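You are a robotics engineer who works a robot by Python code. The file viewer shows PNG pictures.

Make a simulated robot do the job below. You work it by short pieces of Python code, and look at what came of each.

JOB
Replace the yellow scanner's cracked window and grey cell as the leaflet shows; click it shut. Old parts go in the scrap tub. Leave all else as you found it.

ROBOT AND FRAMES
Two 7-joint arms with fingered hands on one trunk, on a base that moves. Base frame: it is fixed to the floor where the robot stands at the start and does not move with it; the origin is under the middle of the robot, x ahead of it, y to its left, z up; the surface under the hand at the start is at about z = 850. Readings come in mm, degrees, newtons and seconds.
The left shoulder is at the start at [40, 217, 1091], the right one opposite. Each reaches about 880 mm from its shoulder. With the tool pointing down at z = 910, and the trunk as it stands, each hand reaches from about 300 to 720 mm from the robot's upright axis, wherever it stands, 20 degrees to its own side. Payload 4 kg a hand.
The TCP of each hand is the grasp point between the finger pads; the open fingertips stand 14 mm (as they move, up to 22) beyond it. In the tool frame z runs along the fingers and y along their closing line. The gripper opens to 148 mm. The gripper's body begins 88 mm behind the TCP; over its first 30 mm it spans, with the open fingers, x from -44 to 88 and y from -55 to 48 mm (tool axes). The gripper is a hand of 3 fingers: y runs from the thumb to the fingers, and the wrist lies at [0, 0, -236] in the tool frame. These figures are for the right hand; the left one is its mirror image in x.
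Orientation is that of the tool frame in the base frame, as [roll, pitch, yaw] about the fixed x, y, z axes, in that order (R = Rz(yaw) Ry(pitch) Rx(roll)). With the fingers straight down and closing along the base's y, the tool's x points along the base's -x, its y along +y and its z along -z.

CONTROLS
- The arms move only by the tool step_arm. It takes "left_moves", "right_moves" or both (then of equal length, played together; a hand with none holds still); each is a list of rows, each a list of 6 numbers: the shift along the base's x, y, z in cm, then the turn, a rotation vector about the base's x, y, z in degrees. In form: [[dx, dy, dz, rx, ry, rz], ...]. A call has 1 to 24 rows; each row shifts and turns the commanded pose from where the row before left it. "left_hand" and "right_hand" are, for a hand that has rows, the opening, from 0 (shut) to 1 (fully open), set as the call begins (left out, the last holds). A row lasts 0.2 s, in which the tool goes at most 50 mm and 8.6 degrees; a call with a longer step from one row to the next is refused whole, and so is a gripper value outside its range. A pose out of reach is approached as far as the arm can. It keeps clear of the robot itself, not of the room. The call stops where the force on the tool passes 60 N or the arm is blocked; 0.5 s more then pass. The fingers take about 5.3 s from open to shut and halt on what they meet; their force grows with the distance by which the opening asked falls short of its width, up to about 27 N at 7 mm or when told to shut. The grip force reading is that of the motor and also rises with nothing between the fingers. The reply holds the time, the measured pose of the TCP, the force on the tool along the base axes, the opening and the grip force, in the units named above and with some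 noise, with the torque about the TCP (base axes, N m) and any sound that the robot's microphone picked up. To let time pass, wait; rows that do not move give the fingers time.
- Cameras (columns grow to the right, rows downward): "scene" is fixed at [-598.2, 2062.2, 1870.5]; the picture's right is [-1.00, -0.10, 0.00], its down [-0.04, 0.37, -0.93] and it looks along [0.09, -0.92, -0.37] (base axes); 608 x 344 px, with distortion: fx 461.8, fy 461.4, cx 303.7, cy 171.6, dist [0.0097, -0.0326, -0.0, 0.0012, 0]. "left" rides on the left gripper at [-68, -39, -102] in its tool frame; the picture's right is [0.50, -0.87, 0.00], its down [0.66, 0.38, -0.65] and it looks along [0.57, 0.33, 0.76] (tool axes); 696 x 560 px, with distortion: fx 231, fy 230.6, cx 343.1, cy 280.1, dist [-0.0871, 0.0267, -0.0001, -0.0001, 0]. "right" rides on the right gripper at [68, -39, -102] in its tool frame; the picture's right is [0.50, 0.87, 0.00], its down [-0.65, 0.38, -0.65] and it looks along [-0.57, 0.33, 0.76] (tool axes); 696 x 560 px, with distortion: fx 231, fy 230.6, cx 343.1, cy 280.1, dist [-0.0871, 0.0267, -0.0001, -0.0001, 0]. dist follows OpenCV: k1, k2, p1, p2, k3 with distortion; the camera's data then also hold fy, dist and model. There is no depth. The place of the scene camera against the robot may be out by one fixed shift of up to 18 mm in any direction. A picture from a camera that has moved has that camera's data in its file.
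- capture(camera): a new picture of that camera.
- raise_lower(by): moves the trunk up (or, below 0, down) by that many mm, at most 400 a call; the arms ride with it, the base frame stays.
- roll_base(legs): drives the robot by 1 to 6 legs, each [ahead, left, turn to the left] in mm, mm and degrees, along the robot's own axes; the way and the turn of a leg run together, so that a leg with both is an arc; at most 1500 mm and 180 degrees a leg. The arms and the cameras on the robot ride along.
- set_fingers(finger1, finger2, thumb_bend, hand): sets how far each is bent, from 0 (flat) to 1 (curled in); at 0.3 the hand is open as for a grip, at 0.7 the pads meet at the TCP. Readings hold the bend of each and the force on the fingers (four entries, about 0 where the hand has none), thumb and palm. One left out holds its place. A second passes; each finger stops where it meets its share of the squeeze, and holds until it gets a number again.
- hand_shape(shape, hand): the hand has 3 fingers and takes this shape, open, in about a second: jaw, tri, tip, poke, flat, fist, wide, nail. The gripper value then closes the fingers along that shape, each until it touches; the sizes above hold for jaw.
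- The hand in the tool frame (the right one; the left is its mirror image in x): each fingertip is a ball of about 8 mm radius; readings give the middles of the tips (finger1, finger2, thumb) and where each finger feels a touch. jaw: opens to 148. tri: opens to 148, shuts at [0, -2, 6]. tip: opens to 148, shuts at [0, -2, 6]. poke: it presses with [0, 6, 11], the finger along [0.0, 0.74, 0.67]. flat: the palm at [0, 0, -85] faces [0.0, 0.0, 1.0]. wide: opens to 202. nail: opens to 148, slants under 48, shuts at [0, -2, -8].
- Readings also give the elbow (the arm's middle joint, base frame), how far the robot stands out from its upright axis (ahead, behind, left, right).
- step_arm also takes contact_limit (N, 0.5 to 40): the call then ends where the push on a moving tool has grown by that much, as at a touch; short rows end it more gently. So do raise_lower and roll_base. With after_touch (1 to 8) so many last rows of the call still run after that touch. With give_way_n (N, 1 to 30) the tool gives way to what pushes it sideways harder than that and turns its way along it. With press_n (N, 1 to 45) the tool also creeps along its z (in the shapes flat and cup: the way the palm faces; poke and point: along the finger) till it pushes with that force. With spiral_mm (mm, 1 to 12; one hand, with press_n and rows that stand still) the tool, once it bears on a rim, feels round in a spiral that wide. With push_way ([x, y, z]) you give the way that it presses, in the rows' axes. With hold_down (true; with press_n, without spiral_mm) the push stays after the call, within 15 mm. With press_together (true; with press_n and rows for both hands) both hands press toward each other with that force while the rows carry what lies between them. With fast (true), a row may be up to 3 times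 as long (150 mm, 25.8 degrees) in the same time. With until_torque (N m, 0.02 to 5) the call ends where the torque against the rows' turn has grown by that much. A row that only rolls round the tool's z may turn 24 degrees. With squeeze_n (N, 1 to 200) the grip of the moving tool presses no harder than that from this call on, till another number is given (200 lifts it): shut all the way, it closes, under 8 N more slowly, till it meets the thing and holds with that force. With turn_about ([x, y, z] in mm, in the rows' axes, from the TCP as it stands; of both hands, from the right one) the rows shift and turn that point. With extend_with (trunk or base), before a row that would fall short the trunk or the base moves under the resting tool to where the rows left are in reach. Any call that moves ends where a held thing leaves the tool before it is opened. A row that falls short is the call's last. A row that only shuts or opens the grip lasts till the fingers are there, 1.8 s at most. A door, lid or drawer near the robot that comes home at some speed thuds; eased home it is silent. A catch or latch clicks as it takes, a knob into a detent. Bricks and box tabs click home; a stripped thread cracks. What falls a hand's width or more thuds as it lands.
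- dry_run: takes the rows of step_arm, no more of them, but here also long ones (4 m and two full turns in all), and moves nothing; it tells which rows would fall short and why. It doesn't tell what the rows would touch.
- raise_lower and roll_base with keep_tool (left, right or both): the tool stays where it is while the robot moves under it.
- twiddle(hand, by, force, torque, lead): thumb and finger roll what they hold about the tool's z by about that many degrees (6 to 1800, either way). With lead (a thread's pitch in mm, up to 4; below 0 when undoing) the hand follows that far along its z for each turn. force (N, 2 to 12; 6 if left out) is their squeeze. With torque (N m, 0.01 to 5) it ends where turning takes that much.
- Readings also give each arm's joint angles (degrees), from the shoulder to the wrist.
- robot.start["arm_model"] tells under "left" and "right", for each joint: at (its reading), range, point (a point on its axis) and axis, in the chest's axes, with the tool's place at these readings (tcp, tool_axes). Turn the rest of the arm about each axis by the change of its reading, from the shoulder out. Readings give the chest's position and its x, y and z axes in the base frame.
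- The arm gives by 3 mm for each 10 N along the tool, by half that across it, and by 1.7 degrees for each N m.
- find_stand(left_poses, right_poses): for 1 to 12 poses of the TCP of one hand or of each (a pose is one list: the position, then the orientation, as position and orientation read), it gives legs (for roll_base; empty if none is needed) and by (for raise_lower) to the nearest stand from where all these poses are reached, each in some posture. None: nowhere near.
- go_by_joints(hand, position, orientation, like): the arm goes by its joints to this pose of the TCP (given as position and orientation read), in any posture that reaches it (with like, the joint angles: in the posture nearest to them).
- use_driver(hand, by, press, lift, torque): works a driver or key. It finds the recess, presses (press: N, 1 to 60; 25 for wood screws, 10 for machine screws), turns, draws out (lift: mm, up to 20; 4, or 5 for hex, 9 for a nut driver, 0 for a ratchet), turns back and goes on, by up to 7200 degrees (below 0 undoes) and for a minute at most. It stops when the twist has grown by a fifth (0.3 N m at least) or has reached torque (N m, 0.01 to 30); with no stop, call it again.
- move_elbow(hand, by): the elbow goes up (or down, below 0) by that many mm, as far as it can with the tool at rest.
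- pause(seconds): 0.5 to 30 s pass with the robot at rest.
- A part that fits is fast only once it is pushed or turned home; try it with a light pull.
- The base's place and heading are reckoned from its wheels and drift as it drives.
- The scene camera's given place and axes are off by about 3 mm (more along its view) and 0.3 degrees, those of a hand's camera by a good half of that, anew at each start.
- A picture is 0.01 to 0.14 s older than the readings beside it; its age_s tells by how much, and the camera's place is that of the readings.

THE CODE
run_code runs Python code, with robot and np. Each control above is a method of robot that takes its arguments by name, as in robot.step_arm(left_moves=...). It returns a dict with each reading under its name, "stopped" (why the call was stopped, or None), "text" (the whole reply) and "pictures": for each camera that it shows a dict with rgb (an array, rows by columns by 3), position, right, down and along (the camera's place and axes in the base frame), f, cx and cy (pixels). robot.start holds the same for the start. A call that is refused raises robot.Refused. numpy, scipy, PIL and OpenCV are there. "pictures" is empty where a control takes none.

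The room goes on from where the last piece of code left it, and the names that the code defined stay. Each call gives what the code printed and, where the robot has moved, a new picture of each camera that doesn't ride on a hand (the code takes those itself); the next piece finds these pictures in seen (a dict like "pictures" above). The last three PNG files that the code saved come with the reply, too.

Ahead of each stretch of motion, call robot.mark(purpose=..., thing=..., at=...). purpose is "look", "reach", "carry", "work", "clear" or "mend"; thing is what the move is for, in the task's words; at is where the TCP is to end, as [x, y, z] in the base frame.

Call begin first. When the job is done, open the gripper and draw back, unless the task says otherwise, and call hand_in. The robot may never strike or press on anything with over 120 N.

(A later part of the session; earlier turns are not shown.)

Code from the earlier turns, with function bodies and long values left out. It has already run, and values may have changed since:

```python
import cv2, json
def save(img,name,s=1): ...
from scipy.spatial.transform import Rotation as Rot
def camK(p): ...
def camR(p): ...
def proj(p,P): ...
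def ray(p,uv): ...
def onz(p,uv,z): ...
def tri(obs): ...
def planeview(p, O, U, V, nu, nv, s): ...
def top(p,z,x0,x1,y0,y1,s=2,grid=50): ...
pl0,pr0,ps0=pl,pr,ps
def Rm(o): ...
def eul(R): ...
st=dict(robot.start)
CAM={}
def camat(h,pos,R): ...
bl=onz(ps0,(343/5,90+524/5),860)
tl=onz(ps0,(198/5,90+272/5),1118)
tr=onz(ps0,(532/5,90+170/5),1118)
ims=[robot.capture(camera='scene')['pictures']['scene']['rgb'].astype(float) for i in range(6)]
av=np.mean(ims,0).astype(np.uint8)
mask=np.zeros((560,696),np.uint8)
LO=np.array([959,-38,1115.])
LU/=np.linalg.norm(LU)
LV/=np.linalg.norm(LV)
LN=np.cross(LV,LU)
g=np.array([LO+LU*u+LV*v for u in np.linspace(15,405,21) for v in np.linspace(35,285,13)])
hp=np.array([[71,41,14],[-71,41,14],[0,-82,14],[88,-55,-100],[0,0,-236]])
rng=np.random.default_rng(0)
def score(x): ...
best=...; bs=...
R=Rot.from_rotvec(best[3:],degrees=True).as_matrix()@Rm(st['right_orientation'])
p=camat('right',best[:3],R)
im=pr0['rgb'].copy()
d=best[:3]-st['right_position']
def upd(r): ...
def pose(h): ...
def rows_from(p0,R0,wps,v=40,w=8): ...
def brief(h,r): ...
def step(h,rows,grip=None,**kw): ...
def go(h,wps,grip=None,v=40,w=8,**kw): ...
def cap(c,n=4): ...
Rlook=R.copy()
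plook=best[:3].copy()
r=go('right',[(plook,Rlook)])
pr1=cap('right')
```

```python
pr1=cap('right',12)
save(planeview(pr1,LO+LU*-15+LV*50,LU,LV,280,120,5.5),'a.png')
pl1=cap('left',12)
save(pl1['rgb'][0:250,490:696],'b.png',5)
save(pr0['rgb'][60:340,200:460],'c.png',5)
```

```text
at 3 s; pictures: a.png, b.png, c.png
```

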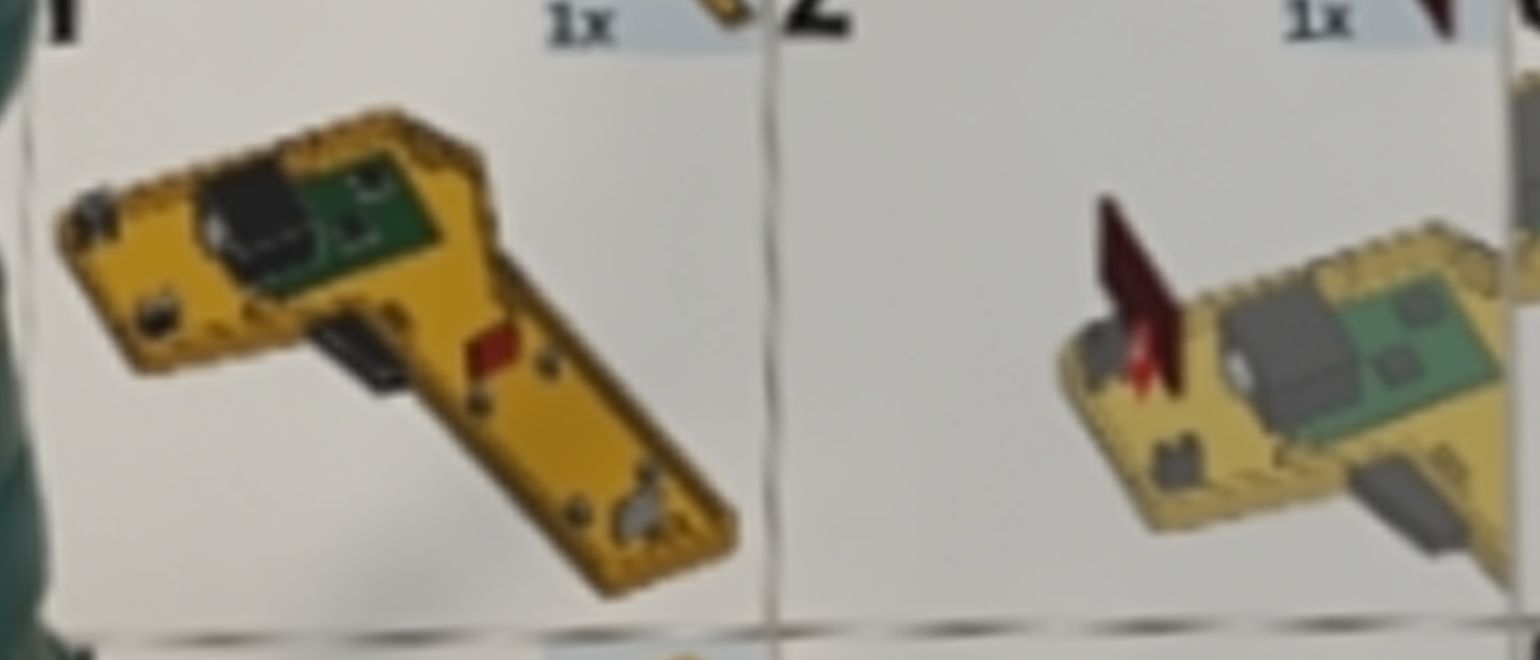

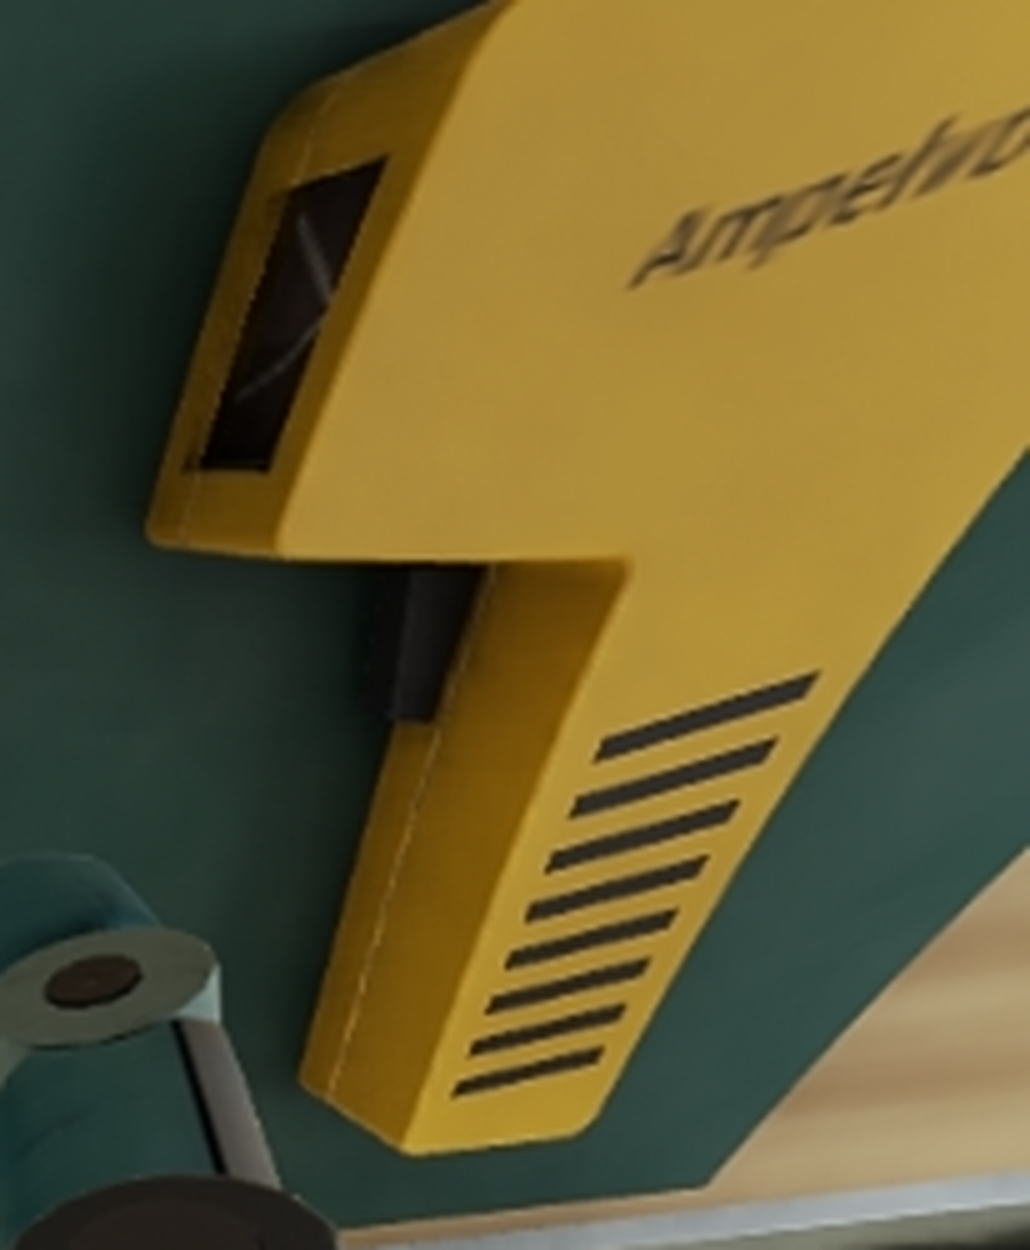

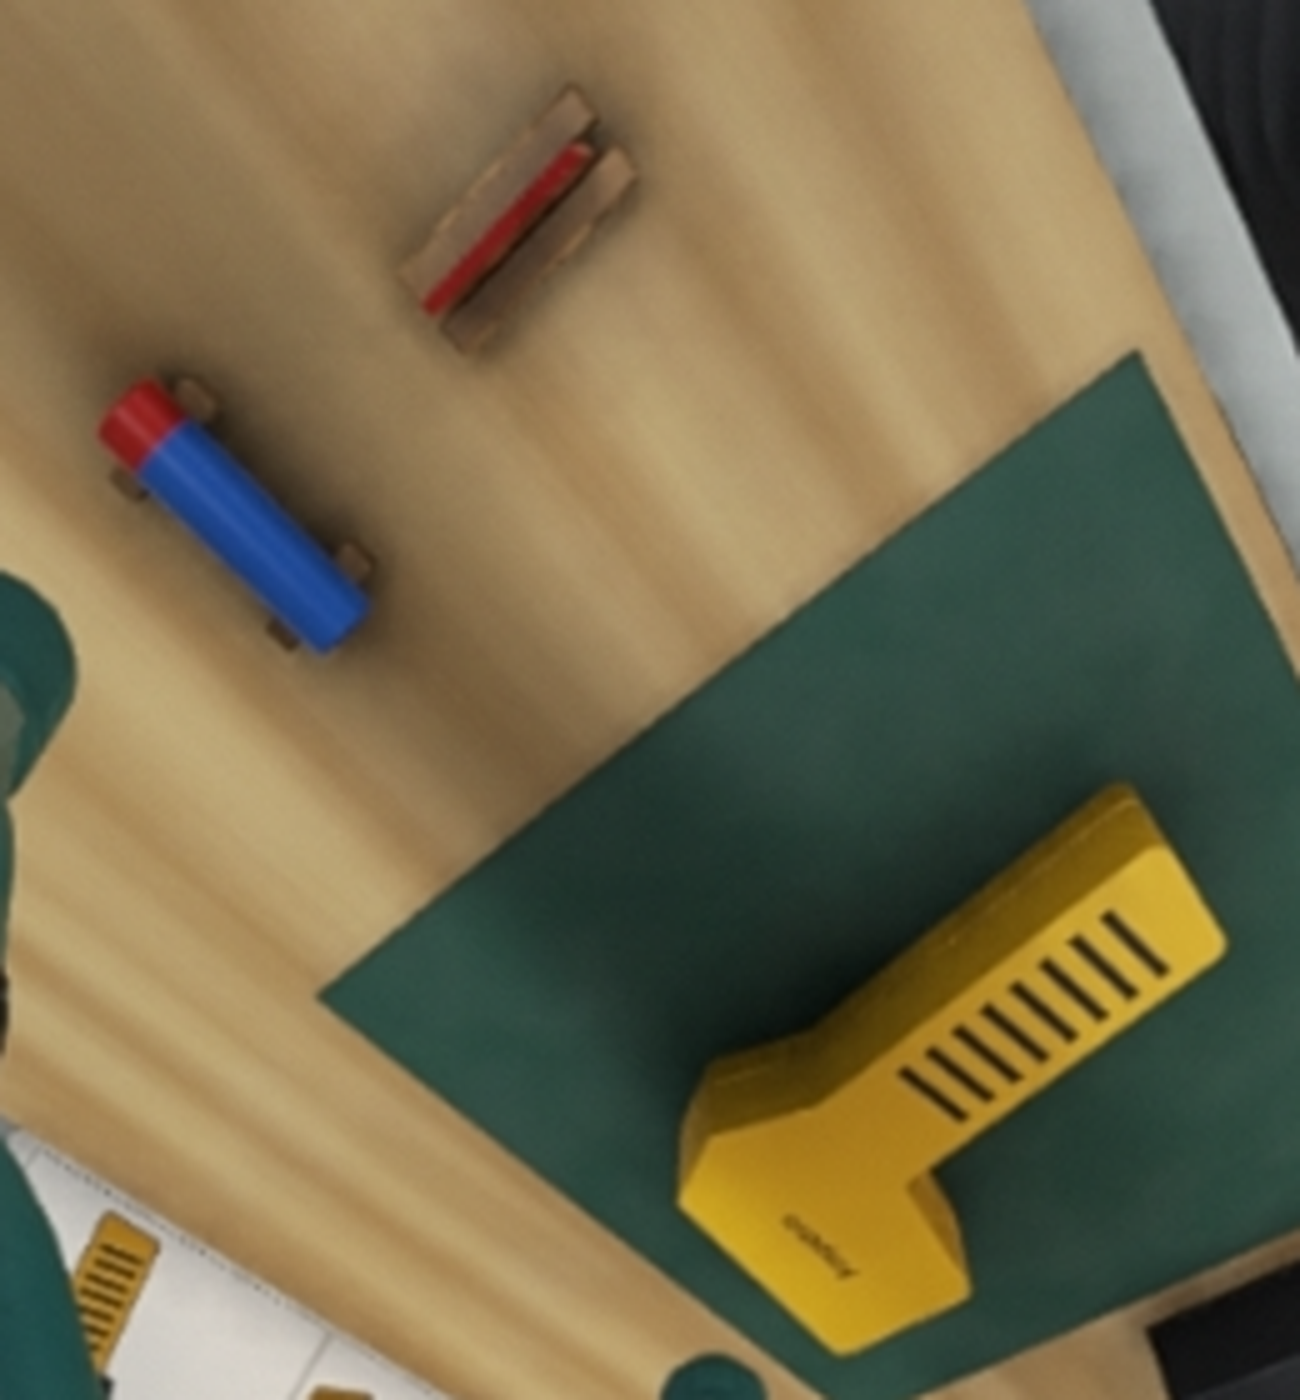

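```python
def px(X,Y,s,ox,oy): return ((X+.5)/s-.5+ox,(Y+.5)/s-.5+oy)
lb=lambda X,Y:(pl1,px(X,Y,5,490,0)); rb=lambda X,Y:(pr0,px(X,Y,5,200,60))
for n,a,b in [('s1L',(597,752),(960,1120)),('s1R',(814,682),(903,1070)),('s8L',(455,1090),(1164,974)),('s8R',(602,1053),(1108,913)),('inner',(630,560),(910,1185)),('nose',(280,555),(970,1297)),('endL',(405,1155),(1228,947)),('endR',(585,1135),(1160,842))]:
    print(n,tri([lb(*a),rb(*b)]))
print('mat',tri([lb(708,1185),rb(1139,349)]))
save(top(pr0,900,350,620,-220,-20,4.5,10),'a.png'); save(top(pl1,900,350,620,-220,-20,4.5,10),'b.png')
```

```text
s1L (array([ 475.89, -100.93,  899.69]), [array([ 2.5, -2.7]), array([ 1.4, -0.4])])
s1R (array([ 469.53, -127.82,  900.15]), [array([ 1.4, -1.3]), array([ 0.6, -0.2])])
s8L (array([407.41, -85.47, 899.78]), [array([ 0.9, -1.4]), array([ 1.3, -0.2])])
s8R (array([ 401.21, -112.55,  900.18]), [array([ 0.5, -0.7]), array([ 0.6, -0.1])])
inner (array([507.01, -98.36, 898.9 ]), [array([ 0.5, -0.6]), array([ 0.2, -0.1])])
nose (array([538.93, -48.49, 899.86]), [array([ 1.4, -2.1]), array([ 0.8, -0.2])])
endL (array([392.76, -76.64, 899.33]), [array([ 0.5, -1. ]), array([ 1. , -0.1])])
endR (array([ 378.65, -114.01,  899.72]), [array([ 1.2, -1.6]), array([ 1.6, -0.3])])
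mat (array([ 300.29, -179.44,  862.75]), [array([ 0.5, -0.7]), array([ 0.9, -0.3])])
at 3 s; pictures: a.png, b.png
```

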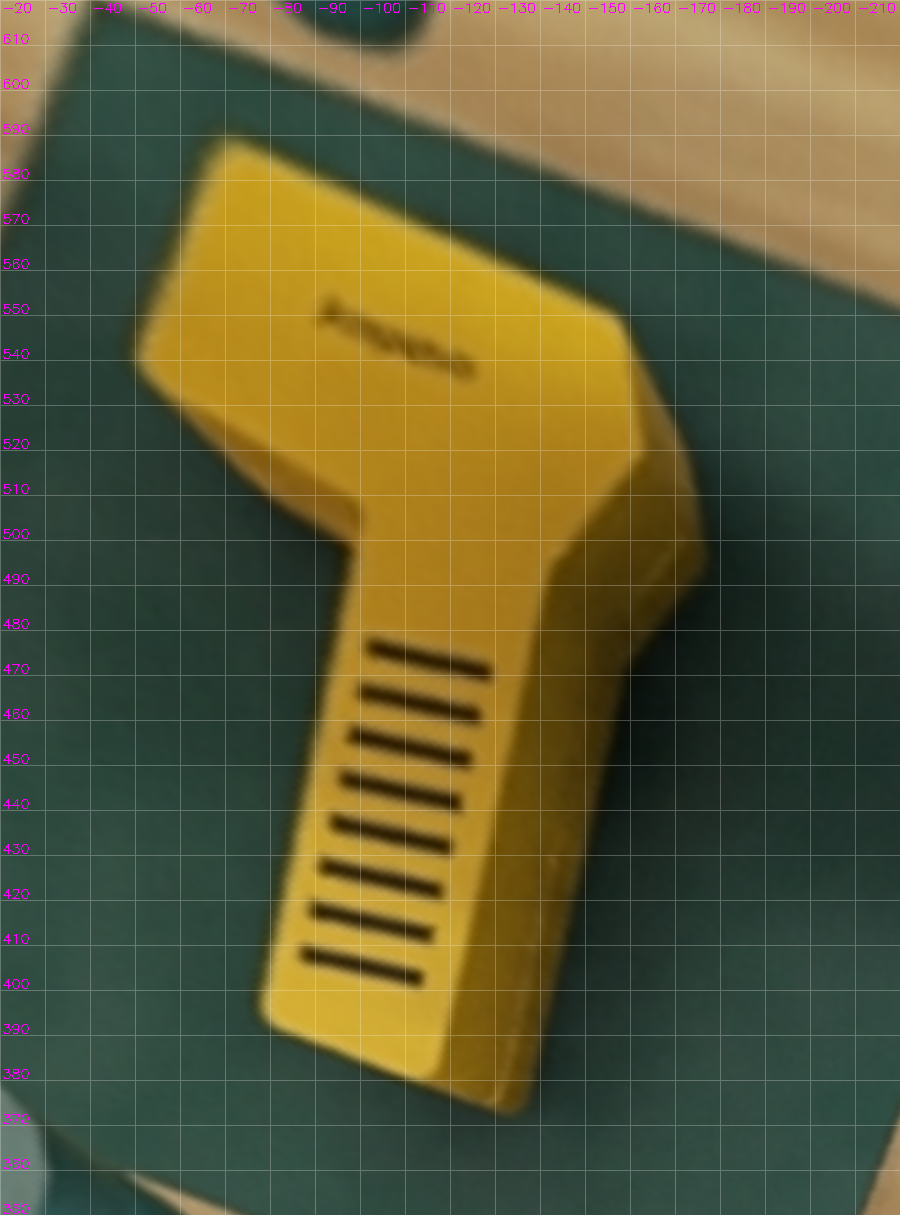

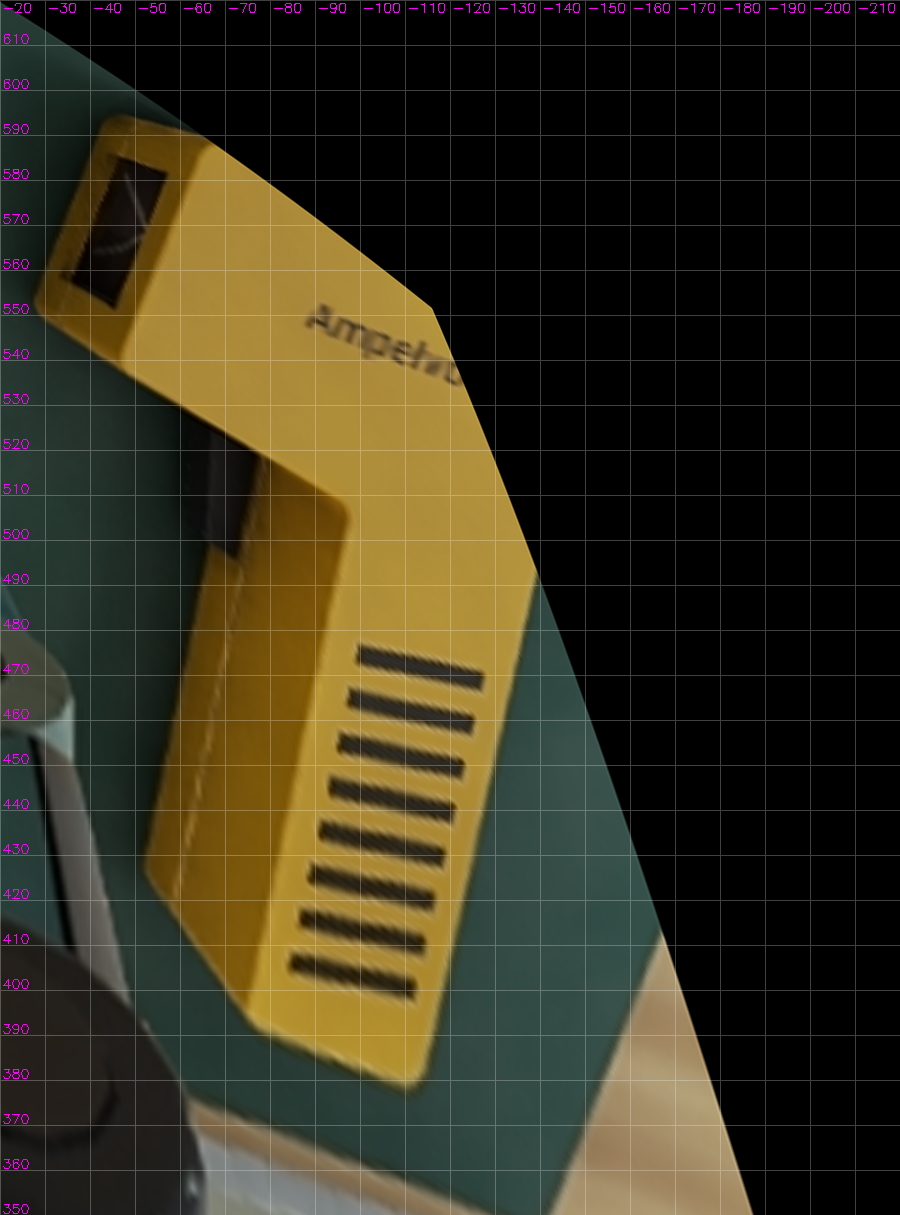

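```python
R0=np.diag([-1.,1,-1])
def Rz(a): return Rot.from_euler('z',a,degrees=True).as_matrix()
def Rd(yaw): return Rz(yaw)@R0
def hv(a): return np.array([np.cos(np.radians(a)),np.sin(np.radians(a)),0])
def nrows(h,p1,R1,n):
    p0,Ra=pose(h); rv=Rot.from_matrix(R1@Ra.T).as_rotvec(degrees=True); d=np.array(p1)-p0
    return [[float(a) for a in list(d/10/n)+list(rv/n)]]*n
Z=[0.]*6
def mark(p,t,at): robot.mark(purpose=p,thing=t,at=[float(a) for a in at])
HY=-12.7
H=np.array([448,-108.8,894.]); Glid=H+9.3*hv(HY+90)
rr=nrows('right',[480,-350,1000],Rd(-10),10)+[Z]*3
lr=[Z]*3+nrows('left',Glid+[0,0,50],Rd(HY),10)
print(robot.dry_run(left_moves=lr,right_moves=rr)['text'])
mark('reach',"the scanner's top shell",Glid)
r=upd(robot.step_arm(left_moves=lr,right_moves=rr,left_hand=0.55,right_hand=0.2)); brief('left',r);brief('right',r)
print(r['text'])
pl2=cap('left');pr2=cap('right'); S2=dict(st)
save(pl2['rgb'],'l.png',2); save(pr2['rgb'],'r.png',2)
```

```text
every row is in reach
left fingertips at the last pose, as now bent (base frame): [[527.0, -76.0, 940.0], [389.0, -45.0, 939.0], [431.0, -180.0, 940.0]]
right fingertips at the last pose, as now bent (base frame): [[418.0, -298.0, 994.0], [558.0, -323.0, 994.0], [466.0, -432.0, 994.0]]
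t 7.1 stopped: None |pos [448.3, -100.8, 945.7] ori [179.9, 0.2, 167.5] F [0.3, 0.3, 0.3] T [0.01, -0.03, 0.03] w 80.6 gf 0.0 [0.0, 0.0, 0.0, 0.1, 0.1, 0.1]
    ["left joints allow a turn about the tool's z of: [120.0, -250.0]", "right joints allow a turn about the tool's z of: [100.0, -270.0]"]
    {"left joints allow a turn about the tool's z of": [120.0, -250.0], "right joints allow a turn about the tool's z of": [100.0, -270.0]}
t 7.1 stopped: None |pos [482.9, -352.2, 999.5] ori [179.8, 0.3, 169.8] F [-0.7, 0.1, 0.7] T [0.0, 0.01, -0.03] w 29.6 gf 0.1 [0.0, 0.0, 0.0, 0.1, 0.0, 0.1]
    ["left joints allow a turn about the tool's z of: [120.0, -250.0]", "right joints allow a turn about the tool's z of: [100.0, -270.0]"]
    {"left joints allow a turn about the tool's z of": [120.0, -250.0], "right joints allow a turn about the tool's z of": [100.0, -270.0]}
time_s: 7.1
left_position: [448.3, -100.8, 945.7]
left_orientation: [179.9, 0.2, 167.5]
left_force: [0.3, 0.3, 0.3]
left_wrist_torque: [0.01, -0.03, 0.03]
left_grip_width: 80.6
left_finger_force: 0.0
left_shape: jaw
left_bend: [0.48, 0.48, 0.48]
left_finger forces: [0.0, 0.0, 0.0, 0.1, 0.1, 0.1]
left_fingertips: [[-42.6, 24.7, 6.1], [42.1, 24.4, 6.1], [0.1, -48.2, 6.2]]
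left_joint angles: [105.2, -1.6, -93.1, 84.5, -108.7, 106.5, -51.0]
left_elbow: [392.3, 176.1, 1185.4]
right_position: [482.9, -352.2, 999.5]
right_orientation: [179.8, 0.3, 169.8]
right_force: [-0.7, 0.1, 0.7]
right_wrist_torque: [0.0, 0.01, -0.03]
right_grip_width: 29.6
right_finger_force: 0.1
right_shape: jaw
right_bend: [0.63, 0.62, 0.62]
right_finger forces: [0.0, 0.0, 0.0, 0.1, 0.0, 0.1]
right_fingertips: [[18.6, 11.0, 4.9], [-20.0, 11.6, 6.2], [0.6, -22.3, 6.5]]
right_joint angles: [110.7, 56.4, -92.9, 96.0, -123.3, 128.6, 94.9]
right_elbow: [253.3, -504.8, 1170.4]
left joints allow a turn about the tool's z of: [120.0, -250.0]
right joints allow a turn about the tool's z of: [100.0, -270.0]
trunk travel left (down, up): [-261.0, 245.0]
robot x, y, heading: [-1.7, 1.1, -0.2]
stands out: [545.0, 276.0, 276.0, 575.0]
chest position: [4.5, -1.1, 1089.8]
chest axes: [[1.0, 0.0, -0.0046], [0.0, 1.0, 0.0019], [0.0046, -0.0019, 1.0]]
at 7 s; pictures: scene, l.png, r.png
```

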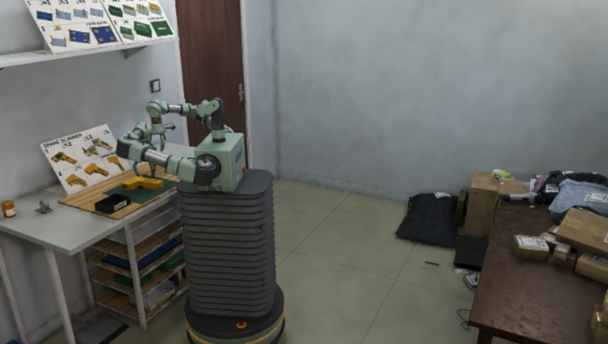

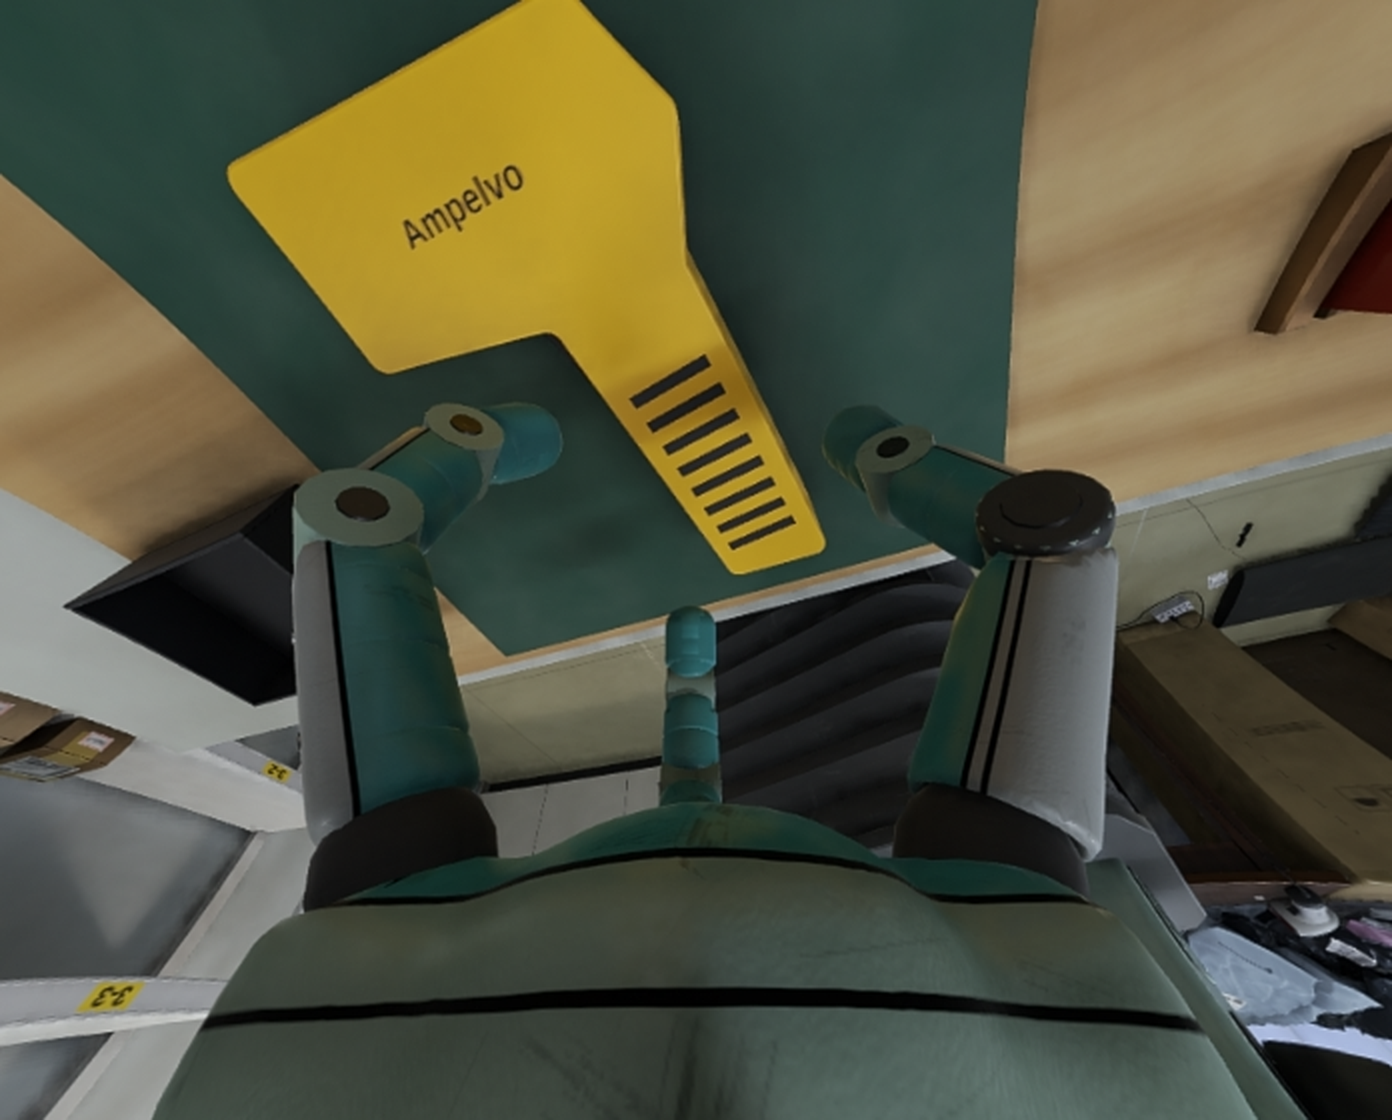

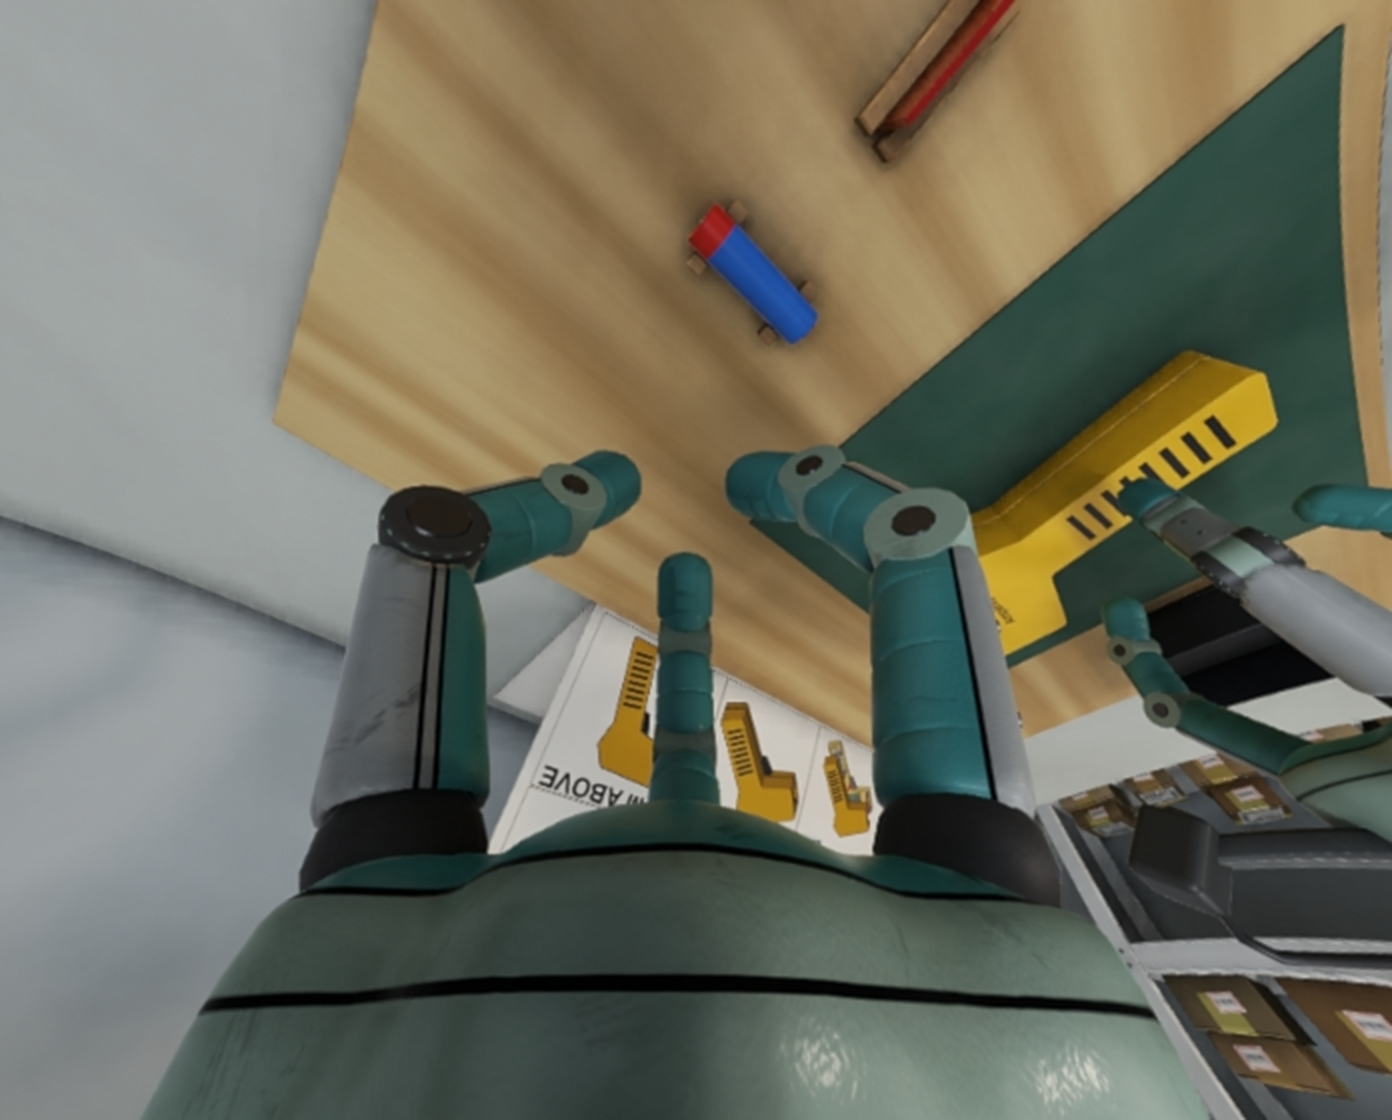

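```python
save(top(pl2,900,350,620,-220,-20,4.5,10),'a.png'); save(top(pr2,900,350,620,-220,-20,4.5,10),'b.png')
for h,p in(('left',pl2),('right',pr2)):
    Rt=Rm(st[h+'_orientation']); 
    print(Rt.T@(p['position']-np.array(st[h+'_position'])))
for i in range(4):
    q=robot.capture(camera='left'); print(q['pictures']['left']['position'],q['pictures']['left']['along']*100,q['taken'],q['text'])
save(pr2['rgb'][160:340,470:660],'c.png',7)
```

```text
[ -67.41  -38.94 -101.53]
[  66.76  -38.98 -103.09]
[ 505.3 -153.5 1047.4] [-47.99  44.18 -75.8 ]  taken
[ 505.3 -153.5 1047.4] [-47.99  44.18 -75.8 ]  taken
[ 505.3 -153.5 1047.4] [-47.99  44.18 -75.8 ]  taken
[ 505.3 -153.5 1047.4] [-47.99  44.18 -75.8 ]  taken
at 7 s; pictures: a.png, b.png, c.png
```

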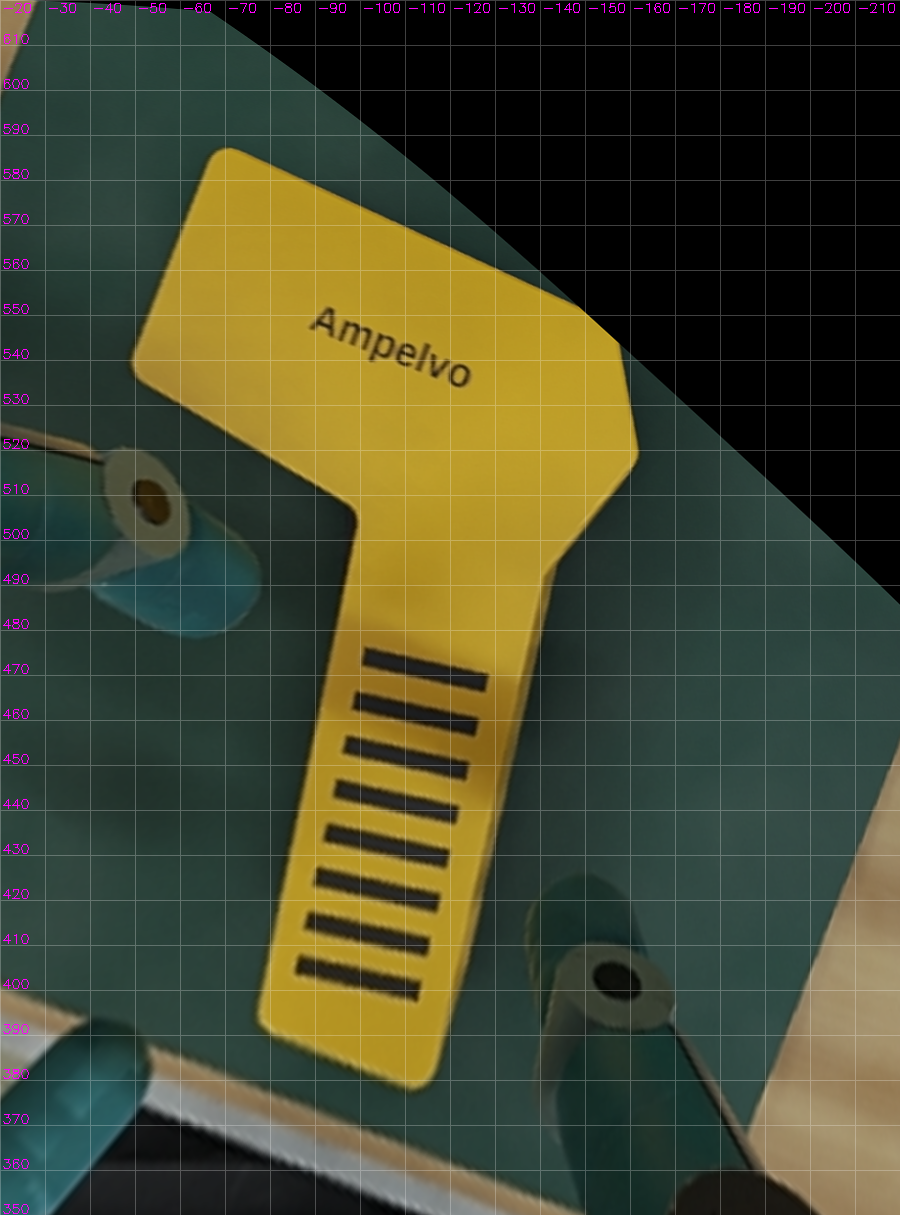

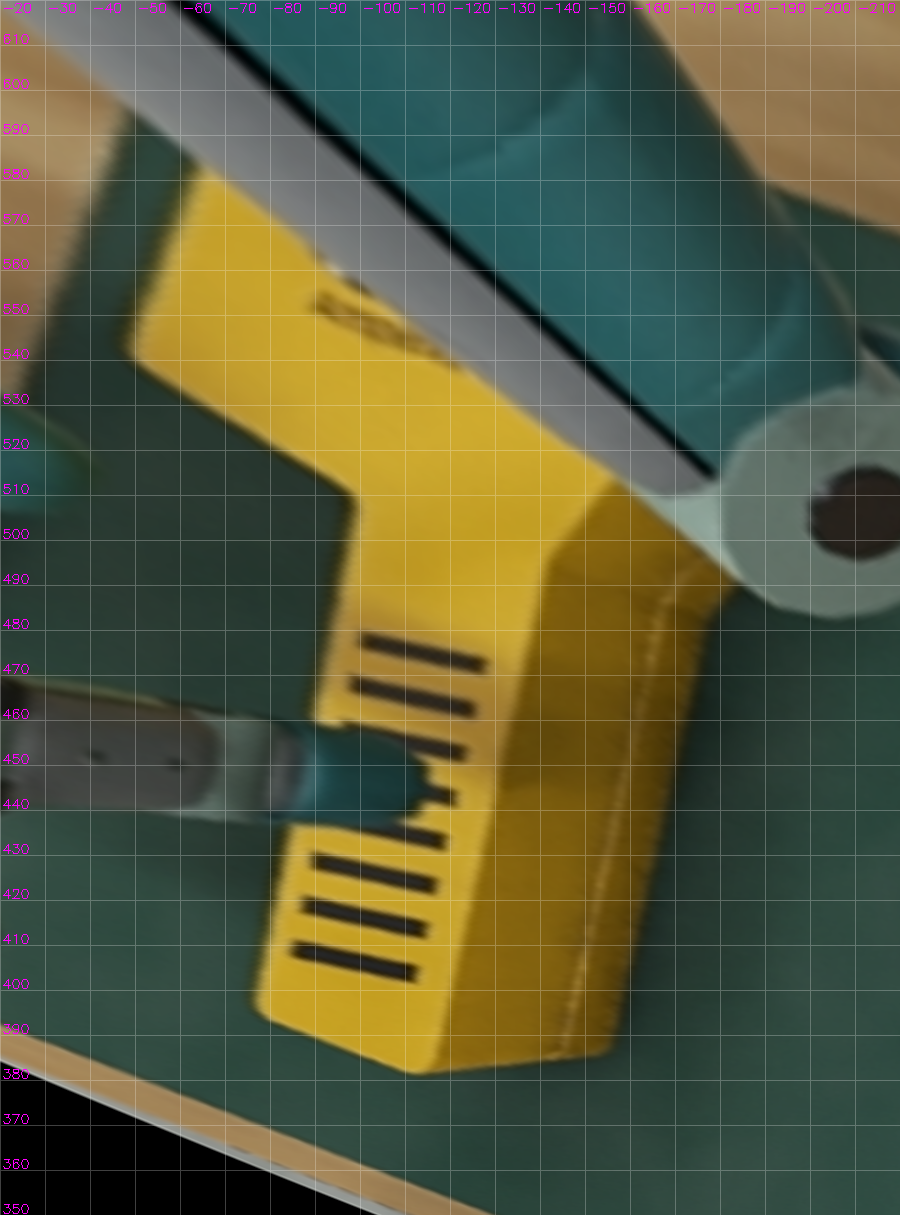

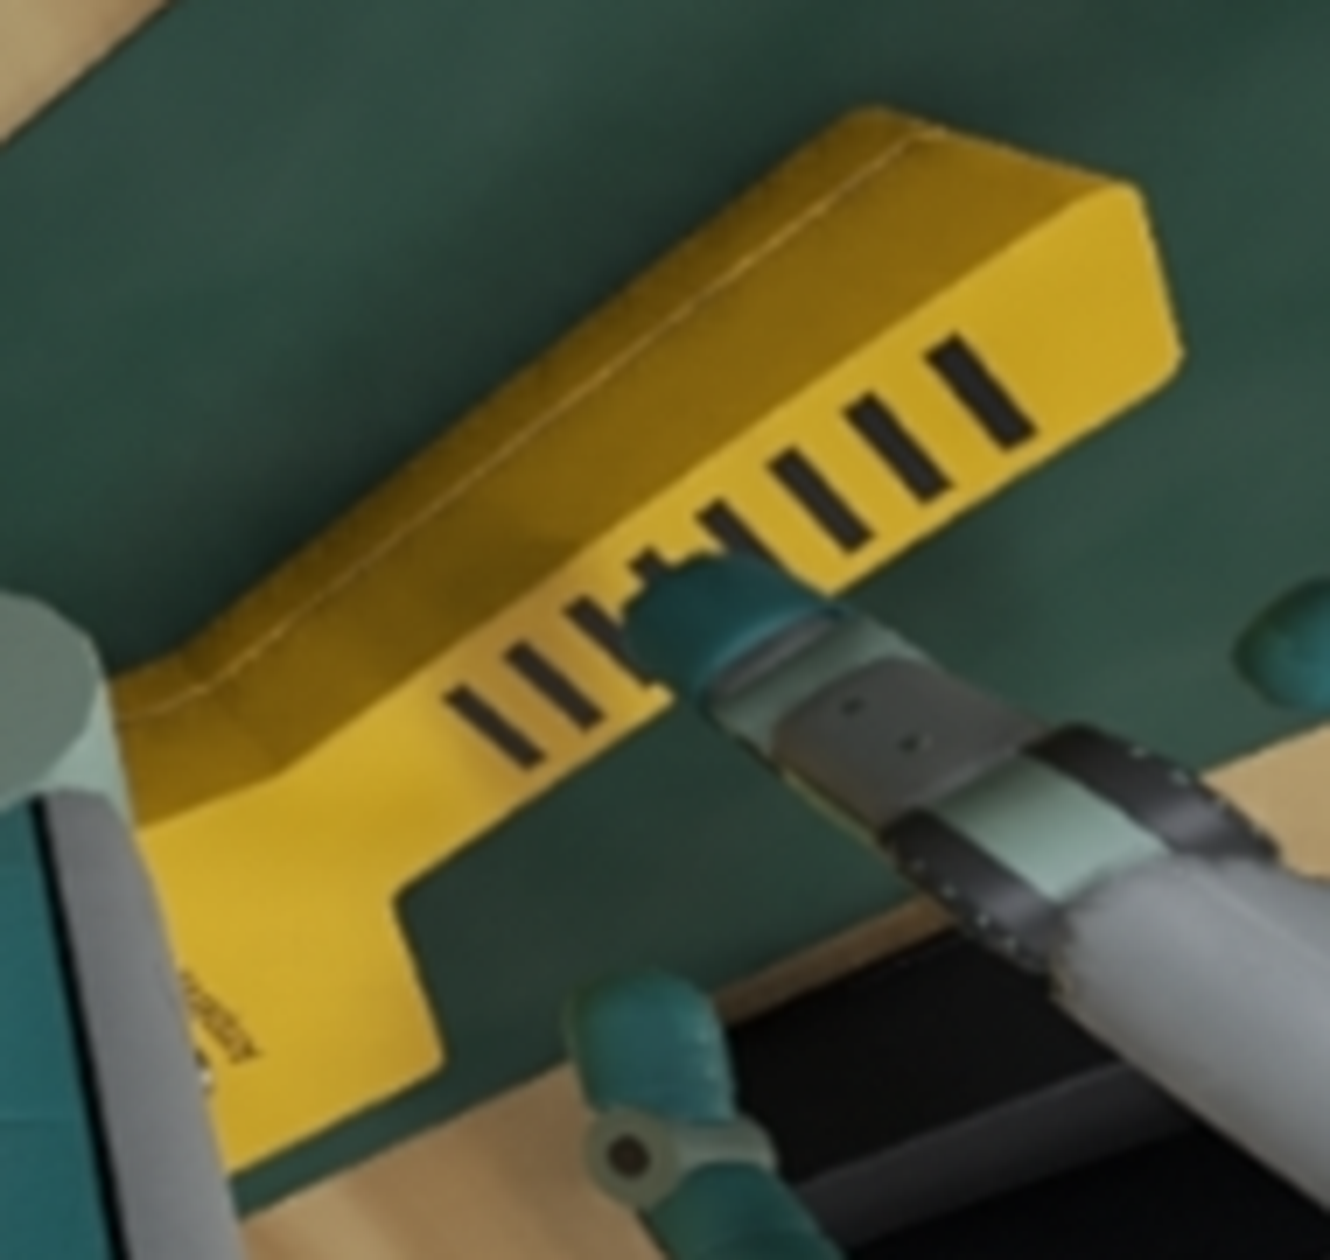

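```python
def brief(h,r):
    print('t',r.get('time_s'),'stopped:',r['stopped'],'|pos',r[h+'_position'],'ori',r[h+'_orientation'],'F',r[h+'_force'],'T',r[h+'_wrist_torque'],'w',r[h+'_grip_width'],'gf',r[h+'_finger_force'],r[h+'_finger forces'])
    ex=[l for l in r['text'].split('\n') if l.split(':')[0] not in robot.start and 'joints allow' not in l]
    if ex: print('   ',ex)
HY=-12.3
Glid=np.array([448,-109.3,893.])+9.3*hv(HY+90)
r=go('left',[(Glid,Rd(HY))],v=14)
r=step('left',[Z]*2,grip=0,squeeze_n=20)
print(r['left_fingertips'])
pl3=cap('left');pr3=cap('right'); S3=dict(st)
save(pl3['rgb'],'l.png',2); save(pr3['rgb'][160:340,470:660],'c.png',7)
```

```text
t 8.4 stopped: None |pos [449.7, -100.2, 891.0] ori [179.8, 0.2, 167.5] F [0.7, 0.1, -0.2] T [0.03, 0.0, 0.03] w 80.6 gf 0.0 [0.1, 0.0, 0.0, 0.0, 0.1, 0.0]
t 13.4 stopped: None |pos [449.5, -100.3, 890.8] ori [179.9, 0.3, 167.5] F [0.2, -0.3, 0.9] T [-0.02, -0.04, -0.02] w 45.5 gf 20.9 [20.3, 0.1, 0.0, 0.0, 18.6, 0.1]
    ['left_mean force: [0.3, 0.21, 0.46]', 'left_touch: [[3.9, 7.5, 3.3], -, [2.9, -39.4, 4.7]]', 'right_mean force: [0.0, 0.05, 0.13]']
[[3.5, 11.2, 3.3], [14.2, 7.5, 0.4], [-0.1, -44.7, 6.5]]
at 14 s; pictures: scene, l.png, c.png
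```

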